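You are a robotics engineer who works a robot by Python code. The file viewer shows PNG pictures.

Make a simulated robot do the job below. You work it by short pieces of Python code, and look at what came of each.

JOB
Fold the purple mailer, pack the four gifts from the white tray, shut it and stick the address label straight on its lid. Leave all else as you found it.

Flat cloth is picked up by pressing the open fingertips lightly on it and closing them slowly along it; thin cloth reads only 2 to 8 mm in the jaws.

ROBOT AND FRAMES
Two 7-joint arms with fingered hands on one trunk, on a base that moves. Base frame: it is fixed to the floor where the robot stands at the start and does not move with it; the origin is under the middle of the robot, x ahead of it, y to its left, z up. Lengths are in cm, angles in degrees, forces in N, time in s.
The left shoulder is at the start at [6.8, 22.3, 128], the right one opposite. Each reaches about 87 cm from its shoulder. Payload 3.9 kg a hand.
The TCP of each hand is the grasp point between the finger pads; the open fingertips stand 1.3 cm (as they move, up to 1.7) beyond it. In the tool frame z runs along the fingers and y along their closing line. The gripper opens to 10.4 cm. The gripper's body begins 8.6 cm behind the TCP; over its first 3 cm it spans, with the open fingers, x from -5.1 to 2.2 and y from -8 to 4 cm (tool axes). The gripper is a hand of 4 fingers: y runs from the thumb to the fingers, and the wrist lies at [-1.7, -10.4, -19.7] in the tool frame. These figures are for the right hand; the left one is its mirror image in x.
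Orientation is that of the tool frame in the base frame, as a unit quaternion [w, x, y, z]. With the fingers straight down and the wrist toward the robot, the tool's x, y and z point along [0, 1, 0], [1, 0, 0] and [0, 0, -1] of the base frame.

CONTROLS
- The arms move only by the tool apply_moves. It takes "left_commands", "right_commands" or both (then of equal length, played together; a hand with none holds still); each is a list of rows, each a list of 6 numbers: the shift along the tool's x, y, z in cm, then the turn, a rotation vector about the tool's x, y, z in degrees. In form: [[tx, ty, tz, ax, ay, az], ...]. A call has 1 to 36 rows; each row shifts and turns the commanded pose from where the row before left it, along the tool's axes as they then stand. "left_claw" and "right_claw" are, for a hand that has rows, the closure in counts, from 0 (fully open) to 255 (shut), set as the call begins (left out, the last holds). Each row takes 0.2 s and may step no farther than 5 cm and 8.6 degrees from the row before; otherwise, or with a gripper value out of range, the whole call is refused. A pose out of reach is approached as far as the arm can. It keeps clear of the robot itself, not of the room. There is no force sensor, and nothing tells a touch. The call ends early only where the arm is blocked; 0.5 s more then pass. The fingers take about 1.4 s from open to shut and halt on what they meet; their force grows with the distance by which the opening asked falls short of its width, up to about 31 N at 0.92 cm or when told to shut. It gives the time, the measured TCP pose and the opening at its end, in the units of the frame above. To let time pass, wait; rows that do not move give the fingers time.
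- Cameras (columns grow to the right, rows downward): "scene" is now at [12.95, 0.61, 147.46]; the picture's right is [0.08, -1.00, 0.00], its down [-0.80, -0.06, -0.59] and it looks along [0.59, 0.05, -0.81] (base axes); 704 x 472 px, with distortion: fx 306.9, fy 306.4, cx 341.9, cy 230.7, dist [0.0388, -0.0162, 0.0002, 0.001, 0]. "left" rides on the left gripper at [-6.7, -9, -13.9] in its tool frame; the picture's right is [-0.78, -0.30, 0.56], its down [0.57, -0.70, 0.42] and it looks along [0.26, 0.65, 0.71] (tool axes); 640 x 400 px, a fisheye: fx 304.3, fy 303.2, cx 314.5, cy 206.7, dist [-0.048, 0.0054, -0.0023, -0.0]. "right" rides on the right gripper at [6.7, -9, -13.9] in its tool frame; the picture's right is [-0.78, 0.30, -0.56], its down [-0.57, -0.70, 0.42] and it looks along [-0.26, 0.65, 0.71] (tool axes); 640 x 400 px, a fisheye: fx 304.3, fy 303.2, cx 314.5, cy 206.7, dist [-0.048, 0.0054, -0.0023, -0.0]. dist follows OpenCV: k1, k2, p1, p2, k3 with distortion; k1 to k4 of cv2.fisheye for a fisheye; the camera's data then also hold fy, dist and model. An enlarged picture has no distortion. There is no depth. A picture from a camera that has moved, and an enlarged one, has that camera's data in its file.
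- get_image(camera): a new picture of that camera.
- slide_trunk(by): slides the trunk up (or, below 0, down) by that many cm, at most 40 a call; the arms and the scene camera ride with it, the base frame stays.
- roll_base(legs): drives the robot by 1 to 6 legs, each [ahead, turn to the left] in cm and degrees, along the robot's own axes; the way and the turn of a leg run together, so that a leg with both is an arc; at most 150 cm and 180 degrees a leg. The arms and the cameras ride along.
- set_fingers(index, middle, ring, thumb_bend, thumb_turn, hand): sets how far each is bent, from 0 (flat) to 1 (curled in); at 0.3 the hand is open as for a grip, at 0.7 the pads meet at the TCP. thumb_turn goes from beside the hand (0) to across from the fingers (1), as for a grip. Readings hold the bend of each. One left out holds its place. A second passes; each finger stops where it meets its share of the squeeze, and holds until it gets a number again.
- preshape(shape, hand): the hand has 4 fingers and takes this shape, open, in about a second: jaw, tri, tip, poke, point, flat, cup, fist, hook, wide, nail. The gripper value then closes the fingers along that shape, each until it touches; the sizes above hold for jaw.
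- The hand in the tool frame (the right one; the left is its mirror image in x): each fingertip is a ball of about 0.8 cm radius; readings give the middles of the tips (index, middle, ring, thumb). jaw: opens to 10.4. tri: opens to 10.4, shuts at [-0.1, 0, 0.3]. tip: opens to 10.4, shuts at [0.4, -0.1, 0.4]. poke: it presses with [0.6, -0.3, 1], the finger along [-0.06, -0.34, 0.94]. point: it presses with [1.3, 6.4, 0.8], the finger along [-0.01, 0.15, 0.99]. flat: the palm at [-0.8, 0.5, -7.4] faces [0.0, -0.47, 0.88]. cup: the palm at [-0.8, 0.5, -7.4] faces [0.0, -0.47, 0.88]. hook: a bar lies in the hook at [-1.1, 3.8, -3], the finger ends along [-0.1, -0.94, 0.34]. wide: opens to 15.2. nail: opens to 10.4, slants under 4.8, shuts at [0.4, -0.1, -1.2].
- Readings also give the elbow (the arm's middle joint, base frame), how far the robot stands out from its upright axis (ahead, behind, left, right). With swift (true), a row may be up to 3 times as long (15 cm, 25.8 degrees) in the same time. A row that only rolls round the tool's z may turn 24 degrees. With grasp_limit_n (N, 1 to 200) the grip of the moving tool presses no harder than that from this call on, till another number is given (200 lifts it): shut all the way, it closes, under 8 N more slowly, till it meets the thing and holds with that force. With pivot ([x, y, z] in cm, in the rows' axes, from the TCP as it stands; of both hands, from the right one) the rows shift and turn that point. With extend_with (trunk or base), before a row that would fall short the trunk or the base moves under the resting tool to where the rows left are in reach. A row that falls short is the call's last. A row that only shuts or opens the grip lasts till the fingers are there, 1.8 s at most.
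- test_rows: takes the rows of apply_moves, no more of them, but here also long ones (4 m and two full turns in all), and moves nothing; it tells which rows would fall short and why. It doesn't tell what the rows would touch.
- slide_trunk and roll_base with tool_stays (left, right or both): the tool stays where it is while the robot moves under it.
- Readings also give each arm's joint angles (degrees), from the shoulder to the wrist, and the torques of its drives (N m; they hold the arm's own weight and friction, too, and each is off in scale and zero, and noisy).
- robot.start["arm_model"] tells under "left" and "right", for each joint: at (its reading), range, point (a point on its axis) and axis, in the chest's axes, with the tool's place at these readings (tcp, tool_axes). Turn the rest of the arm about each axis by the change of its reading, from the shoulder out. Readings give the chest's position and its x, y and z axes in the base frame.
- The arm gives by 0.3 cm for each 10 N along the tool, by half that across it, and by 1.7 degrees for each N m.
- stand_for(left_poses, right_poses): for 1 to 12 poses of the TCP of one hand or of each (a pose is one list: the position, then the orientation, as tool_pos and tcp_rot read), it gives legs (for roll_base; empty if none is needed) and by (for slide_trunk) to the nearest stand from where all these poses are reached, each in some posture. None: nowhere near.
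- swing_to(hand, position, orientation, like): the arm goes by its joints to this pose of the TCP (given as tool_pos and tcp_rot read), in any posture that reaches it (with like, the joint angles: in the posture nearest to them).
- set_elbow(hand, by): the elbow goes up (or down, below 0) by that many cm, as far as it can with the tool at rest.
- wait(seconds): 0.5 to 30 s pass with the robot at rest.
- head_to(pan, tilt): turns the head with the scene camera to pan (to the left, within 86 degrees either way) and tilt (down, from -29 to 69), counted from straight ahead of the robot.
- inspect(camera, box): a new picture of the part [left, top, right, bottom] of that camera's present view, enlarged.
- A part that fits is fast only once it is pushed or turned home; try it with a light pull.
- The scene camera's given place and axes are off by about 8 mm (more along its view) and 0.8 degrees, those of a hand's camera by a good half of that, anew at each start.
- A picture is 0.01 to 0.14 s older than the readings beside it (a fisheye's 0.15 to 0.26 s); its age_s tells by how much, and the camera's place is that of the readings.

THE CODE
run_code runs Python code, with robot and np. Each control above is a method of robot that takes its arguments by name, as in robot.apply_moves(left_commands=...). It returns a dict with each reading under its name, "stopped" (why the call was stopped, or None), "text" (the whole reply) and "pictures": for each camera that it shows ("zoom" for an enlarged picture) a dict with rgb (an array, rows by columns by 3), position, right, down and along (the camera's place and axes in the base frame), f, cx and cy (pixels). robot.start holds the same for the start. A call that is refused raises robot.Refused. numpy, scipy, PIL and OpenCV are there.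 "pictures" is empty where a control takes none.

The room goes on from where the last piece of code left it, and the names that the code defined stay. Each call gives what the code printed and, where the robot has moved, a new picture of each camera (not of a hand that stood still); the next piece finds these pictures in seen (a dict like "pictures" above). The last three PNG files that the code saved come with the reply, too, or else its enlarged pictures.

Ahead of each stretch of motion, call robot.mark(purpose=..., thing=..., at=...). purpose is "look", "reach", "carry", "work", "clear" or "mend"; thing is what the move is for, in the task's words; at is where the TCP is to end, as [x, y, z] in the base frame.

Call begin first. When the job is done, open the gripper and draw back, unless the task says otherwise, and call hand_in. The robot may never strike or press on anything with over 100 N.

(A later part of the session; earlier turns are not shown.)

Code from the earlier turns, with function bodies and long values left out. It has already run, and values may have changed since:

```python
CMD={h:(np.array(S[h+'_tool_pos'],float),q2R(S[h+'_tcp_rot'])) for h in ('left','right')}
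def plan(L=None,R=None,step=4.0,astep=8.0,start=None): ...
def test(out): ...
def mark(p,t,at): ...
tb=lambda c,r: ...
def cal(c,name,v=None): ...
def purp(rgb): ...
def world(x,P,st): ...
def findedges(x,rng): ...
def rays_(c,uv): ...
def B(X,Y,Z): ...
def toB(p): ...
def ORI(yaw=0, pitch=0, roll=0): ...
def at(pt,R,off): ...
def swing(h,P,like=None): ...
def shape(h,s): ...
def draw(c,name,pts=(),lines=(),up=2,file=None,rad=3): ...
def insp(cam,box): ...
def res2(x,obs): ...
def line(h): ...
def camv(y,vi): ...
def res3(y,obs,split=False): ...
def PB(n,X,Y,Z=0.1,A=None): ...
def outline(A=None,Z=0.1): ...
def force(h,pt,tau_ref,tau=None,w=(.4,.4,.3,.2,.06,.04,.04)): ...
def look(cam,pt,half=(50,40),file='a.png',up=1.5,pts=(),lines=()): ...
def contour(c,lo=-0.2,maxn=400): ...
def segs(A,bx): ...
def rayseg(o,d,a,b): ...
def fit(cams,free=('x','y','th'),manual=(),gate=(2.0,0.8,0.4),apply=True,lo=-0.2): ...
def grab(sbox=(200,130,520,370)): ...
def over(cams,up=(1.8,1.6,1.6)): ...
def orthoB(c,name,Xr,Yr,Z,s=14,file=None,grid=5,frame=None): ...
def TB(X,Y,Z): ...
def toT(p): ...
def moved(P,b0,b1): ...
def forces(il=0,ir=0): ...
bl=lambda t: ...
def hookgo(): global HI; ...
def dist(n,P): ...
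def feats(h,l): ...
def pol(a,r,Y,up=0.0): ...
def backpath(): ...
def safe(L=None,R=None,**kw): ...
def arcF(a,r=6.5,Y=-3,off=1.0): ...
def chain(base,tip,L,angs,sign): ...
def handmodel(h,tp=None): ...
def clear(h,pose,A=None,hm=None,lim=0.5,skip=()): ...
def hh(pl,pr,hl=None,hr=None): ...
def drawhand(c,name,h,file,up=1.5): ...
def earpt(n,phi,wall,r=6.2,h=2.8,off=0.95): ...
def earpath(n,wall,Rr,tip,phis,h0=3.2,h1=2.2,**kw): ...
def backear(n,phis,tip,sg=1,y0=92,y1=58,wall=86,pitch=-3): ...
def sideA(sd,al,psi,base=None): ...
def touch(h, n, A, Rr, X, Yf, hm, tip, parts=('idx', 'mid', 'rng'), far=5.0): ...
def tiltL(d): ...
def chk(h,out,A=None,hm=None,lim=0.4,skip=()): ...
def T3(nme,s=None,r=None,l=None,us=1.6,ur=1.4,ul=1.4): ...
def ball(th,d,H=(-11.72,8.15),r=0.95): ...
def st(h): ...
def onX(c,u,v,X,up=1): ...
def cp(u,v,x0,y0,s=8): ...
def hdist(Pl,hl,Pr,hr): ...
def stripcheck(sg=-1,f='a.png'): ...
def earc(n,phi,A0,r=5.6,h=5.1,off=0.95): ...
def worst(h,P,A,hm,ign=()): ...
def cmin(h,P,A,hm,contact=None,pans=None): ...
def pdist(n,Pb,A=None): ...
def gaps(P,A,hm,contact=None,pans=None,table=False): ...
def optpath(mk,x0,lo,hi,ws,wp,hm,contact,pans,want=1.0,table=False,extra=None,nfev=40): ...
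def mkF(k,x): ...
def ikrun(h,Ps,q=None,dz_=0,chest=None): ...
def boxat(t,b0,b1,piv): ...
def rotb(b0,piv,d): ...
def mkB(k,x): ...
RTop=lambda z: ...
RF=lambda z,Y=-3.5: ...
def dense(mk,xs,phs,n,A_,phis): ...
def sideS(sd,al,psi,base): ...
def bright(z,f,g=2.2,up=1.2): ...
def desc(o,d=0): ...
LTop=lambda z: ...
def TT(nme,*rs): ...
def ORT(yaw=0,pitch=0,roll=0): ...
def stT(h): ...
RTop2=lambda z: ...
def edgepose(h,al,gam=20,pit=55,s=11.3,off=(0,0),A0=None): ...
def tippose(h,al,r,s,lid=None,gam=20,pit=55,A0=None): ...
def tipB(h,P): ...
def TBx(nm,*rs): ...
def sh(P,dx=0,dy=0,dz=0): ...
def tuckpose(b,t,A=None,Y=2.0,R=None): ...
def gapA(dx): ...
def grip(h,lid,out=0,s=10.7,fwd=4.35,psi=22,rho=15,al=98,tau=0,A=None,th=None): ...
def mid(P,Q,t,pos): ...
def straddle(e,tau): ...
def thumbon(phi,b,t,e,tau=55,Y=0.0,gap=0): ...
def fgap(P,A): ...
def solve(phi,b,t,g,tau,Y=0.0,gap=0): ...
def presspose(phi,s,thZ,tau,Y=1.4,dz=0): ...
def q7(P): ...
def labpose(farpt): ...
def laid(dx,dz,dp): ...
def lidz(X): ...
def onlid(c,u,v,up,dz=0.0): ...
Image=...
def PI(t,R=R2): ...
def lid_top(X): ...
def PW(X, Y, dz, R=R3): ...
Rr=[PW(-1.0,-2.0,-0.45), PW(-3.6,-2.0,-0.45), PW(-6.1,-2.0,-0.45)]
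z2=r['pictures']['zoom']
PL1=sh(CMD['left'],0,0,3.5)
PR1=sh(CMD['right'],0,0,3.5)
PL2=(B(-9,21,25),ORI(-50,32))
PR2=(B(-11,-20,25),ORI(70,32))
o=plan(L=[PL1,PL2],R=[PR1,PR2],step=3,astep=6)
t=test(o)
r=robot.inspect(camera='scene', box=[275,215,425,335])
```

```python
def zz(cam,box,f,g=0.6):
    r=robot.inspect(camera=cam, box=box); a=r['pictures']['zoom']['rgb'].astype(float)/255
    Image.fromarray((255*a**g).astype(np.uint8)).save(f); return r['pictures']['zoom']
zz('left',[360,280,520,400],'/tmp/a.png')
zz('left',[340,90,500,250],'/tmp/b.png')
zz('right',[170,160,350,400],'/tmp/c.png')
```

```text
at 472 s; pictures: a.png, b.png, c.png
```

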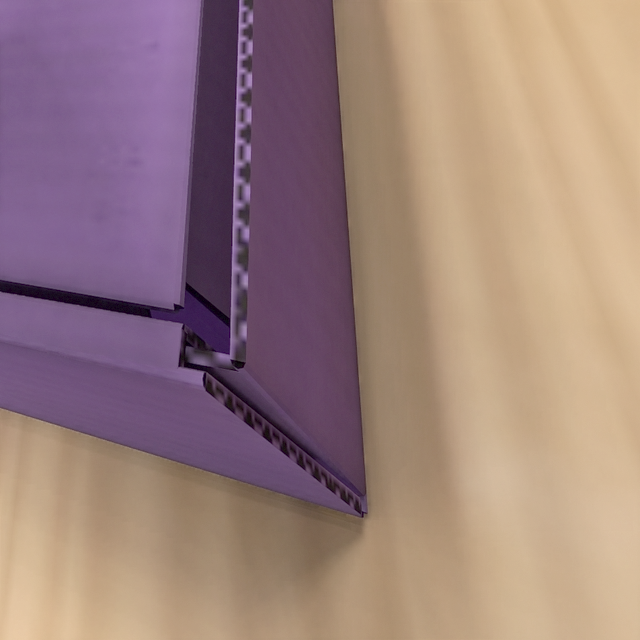

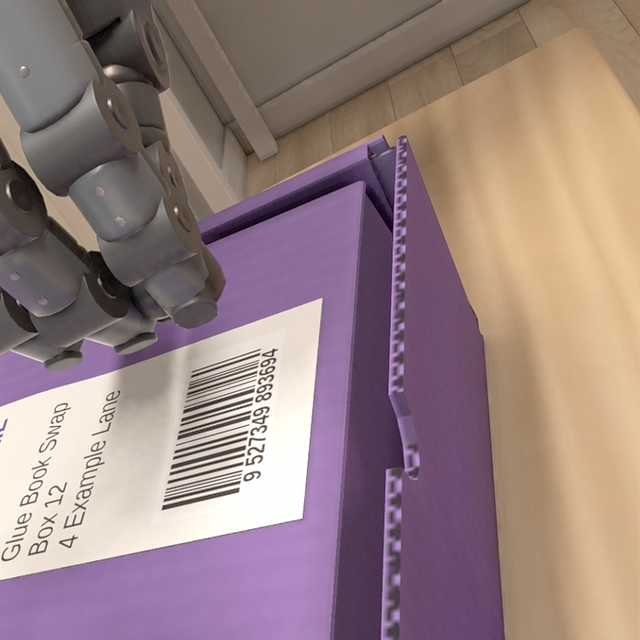

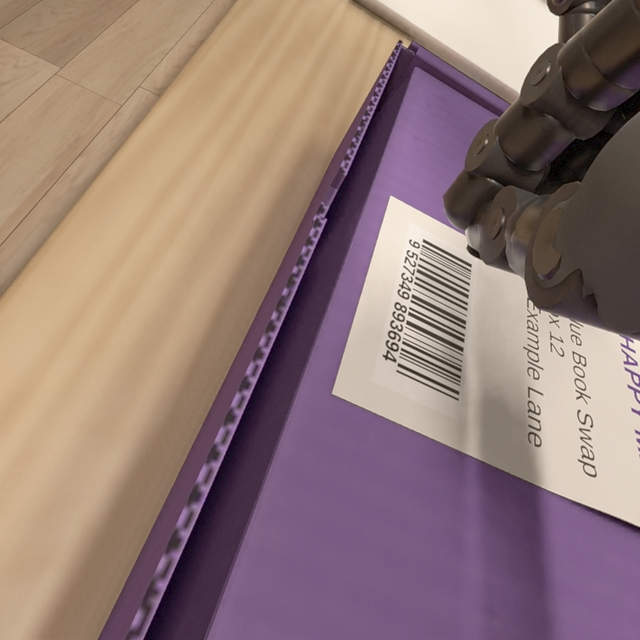

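```python
r=safe(L=[PL2],R=[PR2],step=3,astep=6,lc=0,rc=0,grasp_limit_n=200)
st('left'); st('right')
r=robot.inspect(camera='scene', box=[275,215,425,335]); zf=r['pictures']['zoom']; Image.fromarray(zf['rgb']).save('/tmp/lab.png')
```

```text
l tcp [-8.81 21.   24.64] err [ 0.19  0.   -0.36] w 10.4 tips [[-6.4, 16.3, 27.6], [-4.6, 17.6, 27.5], [-2.9, 19.4, 27.6], [-11.9, 24.8, 21.4]]
r tcp [-10.65 -20.    24.96] err [ 0.35 -0.   -0.04] w 10.38 tips [[-10.1, -14.8, 27.8], [-7.8, -15.4, 27.8], [-5.6, -16.3, 28.1], [-12.4, -24.8, 21.6]]
at 475 s; pictures: scene, right, left, lab.png
```

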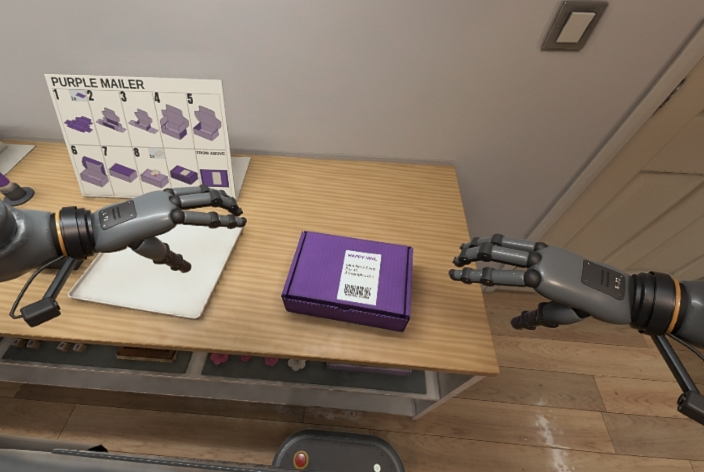

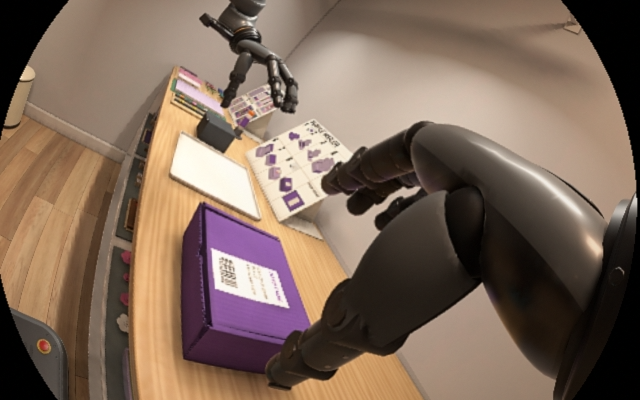

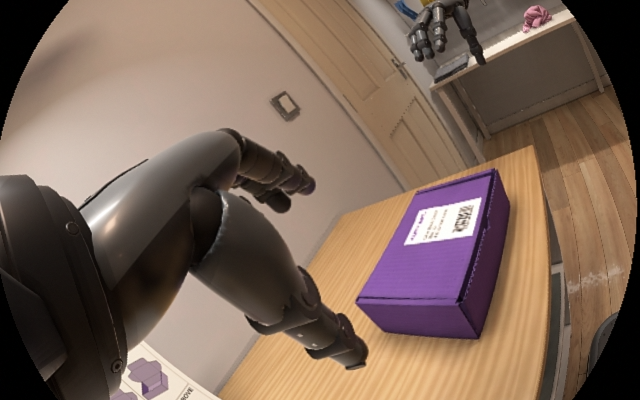

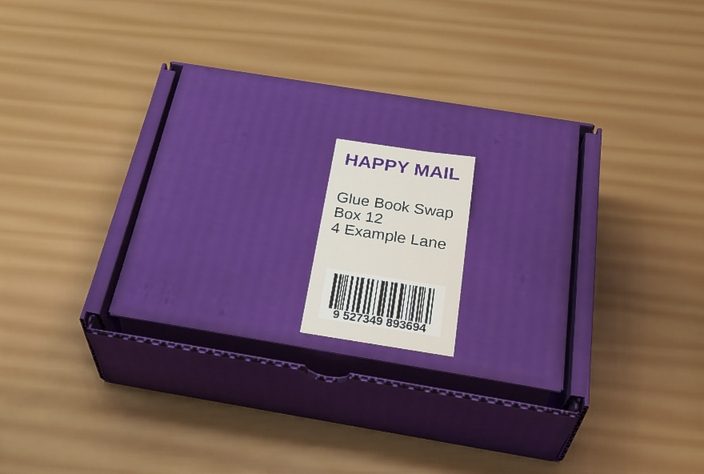

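```python
import cv2
src=np.float32([[184,63],[580,124],[562,390],[108,316]]); dst=np.float32([[0,0],[22.6,0],[22.6,15.55],[0,15.55]])
H=cv2.getPerspectiveTransform(src,dst)
q=cv2.perspectiveTransform(np.float32([[[337,139],[476,156],[454,356],[300,333]]]),H)[0]
print(np.round(q,2))
for a,b in ((0,1),(3,2)): d=q[b]-q[a]; print('across',round(float(np.degrees(np.arctan2(d[1],d[0]))),1))
for a,b in ((0,3),(1,2)): d=q[b]-q[a]; print('along',round(float(np.degrees(np.arctan2(-d[0],d[1]))),1))
Image.fromarray(robot.start['pictures']['scene']['rgb']).save('/tmp/start.png')
zz('right',[150,50,330,230],'/tmp/d.png',0.85)
zz('scene',[0,60,260,330],'/tmp/e.png',0.85)
```

```text
[[ 9.39  3.41]
 [17.05  3.12]
 [17.19 14.72]
 [ 9.5  14.82]]
across -2.2
across -0.8
along -0.6
along -0.7
at 475 s; pictures: start.png, d.png, e.png
```

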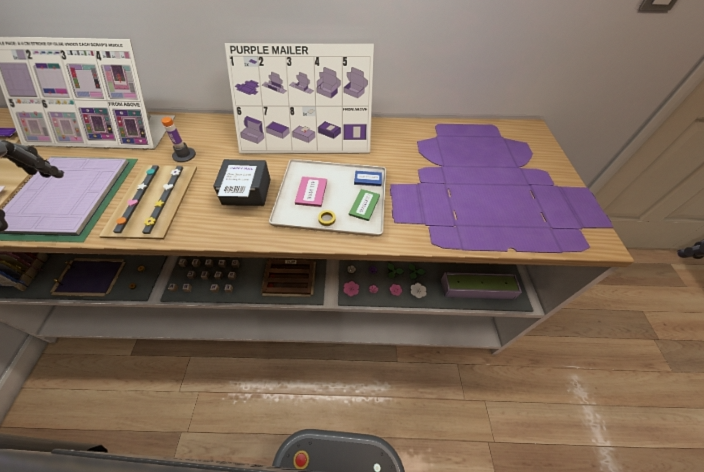

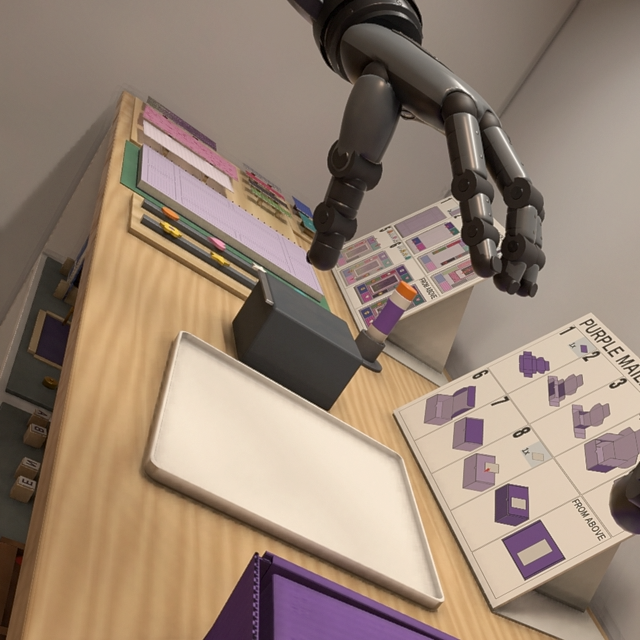

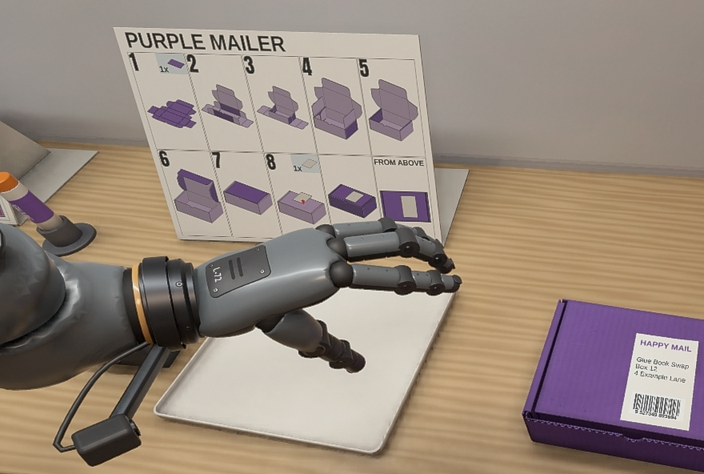

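Request:
hand_in()

```text
Handed in.
```

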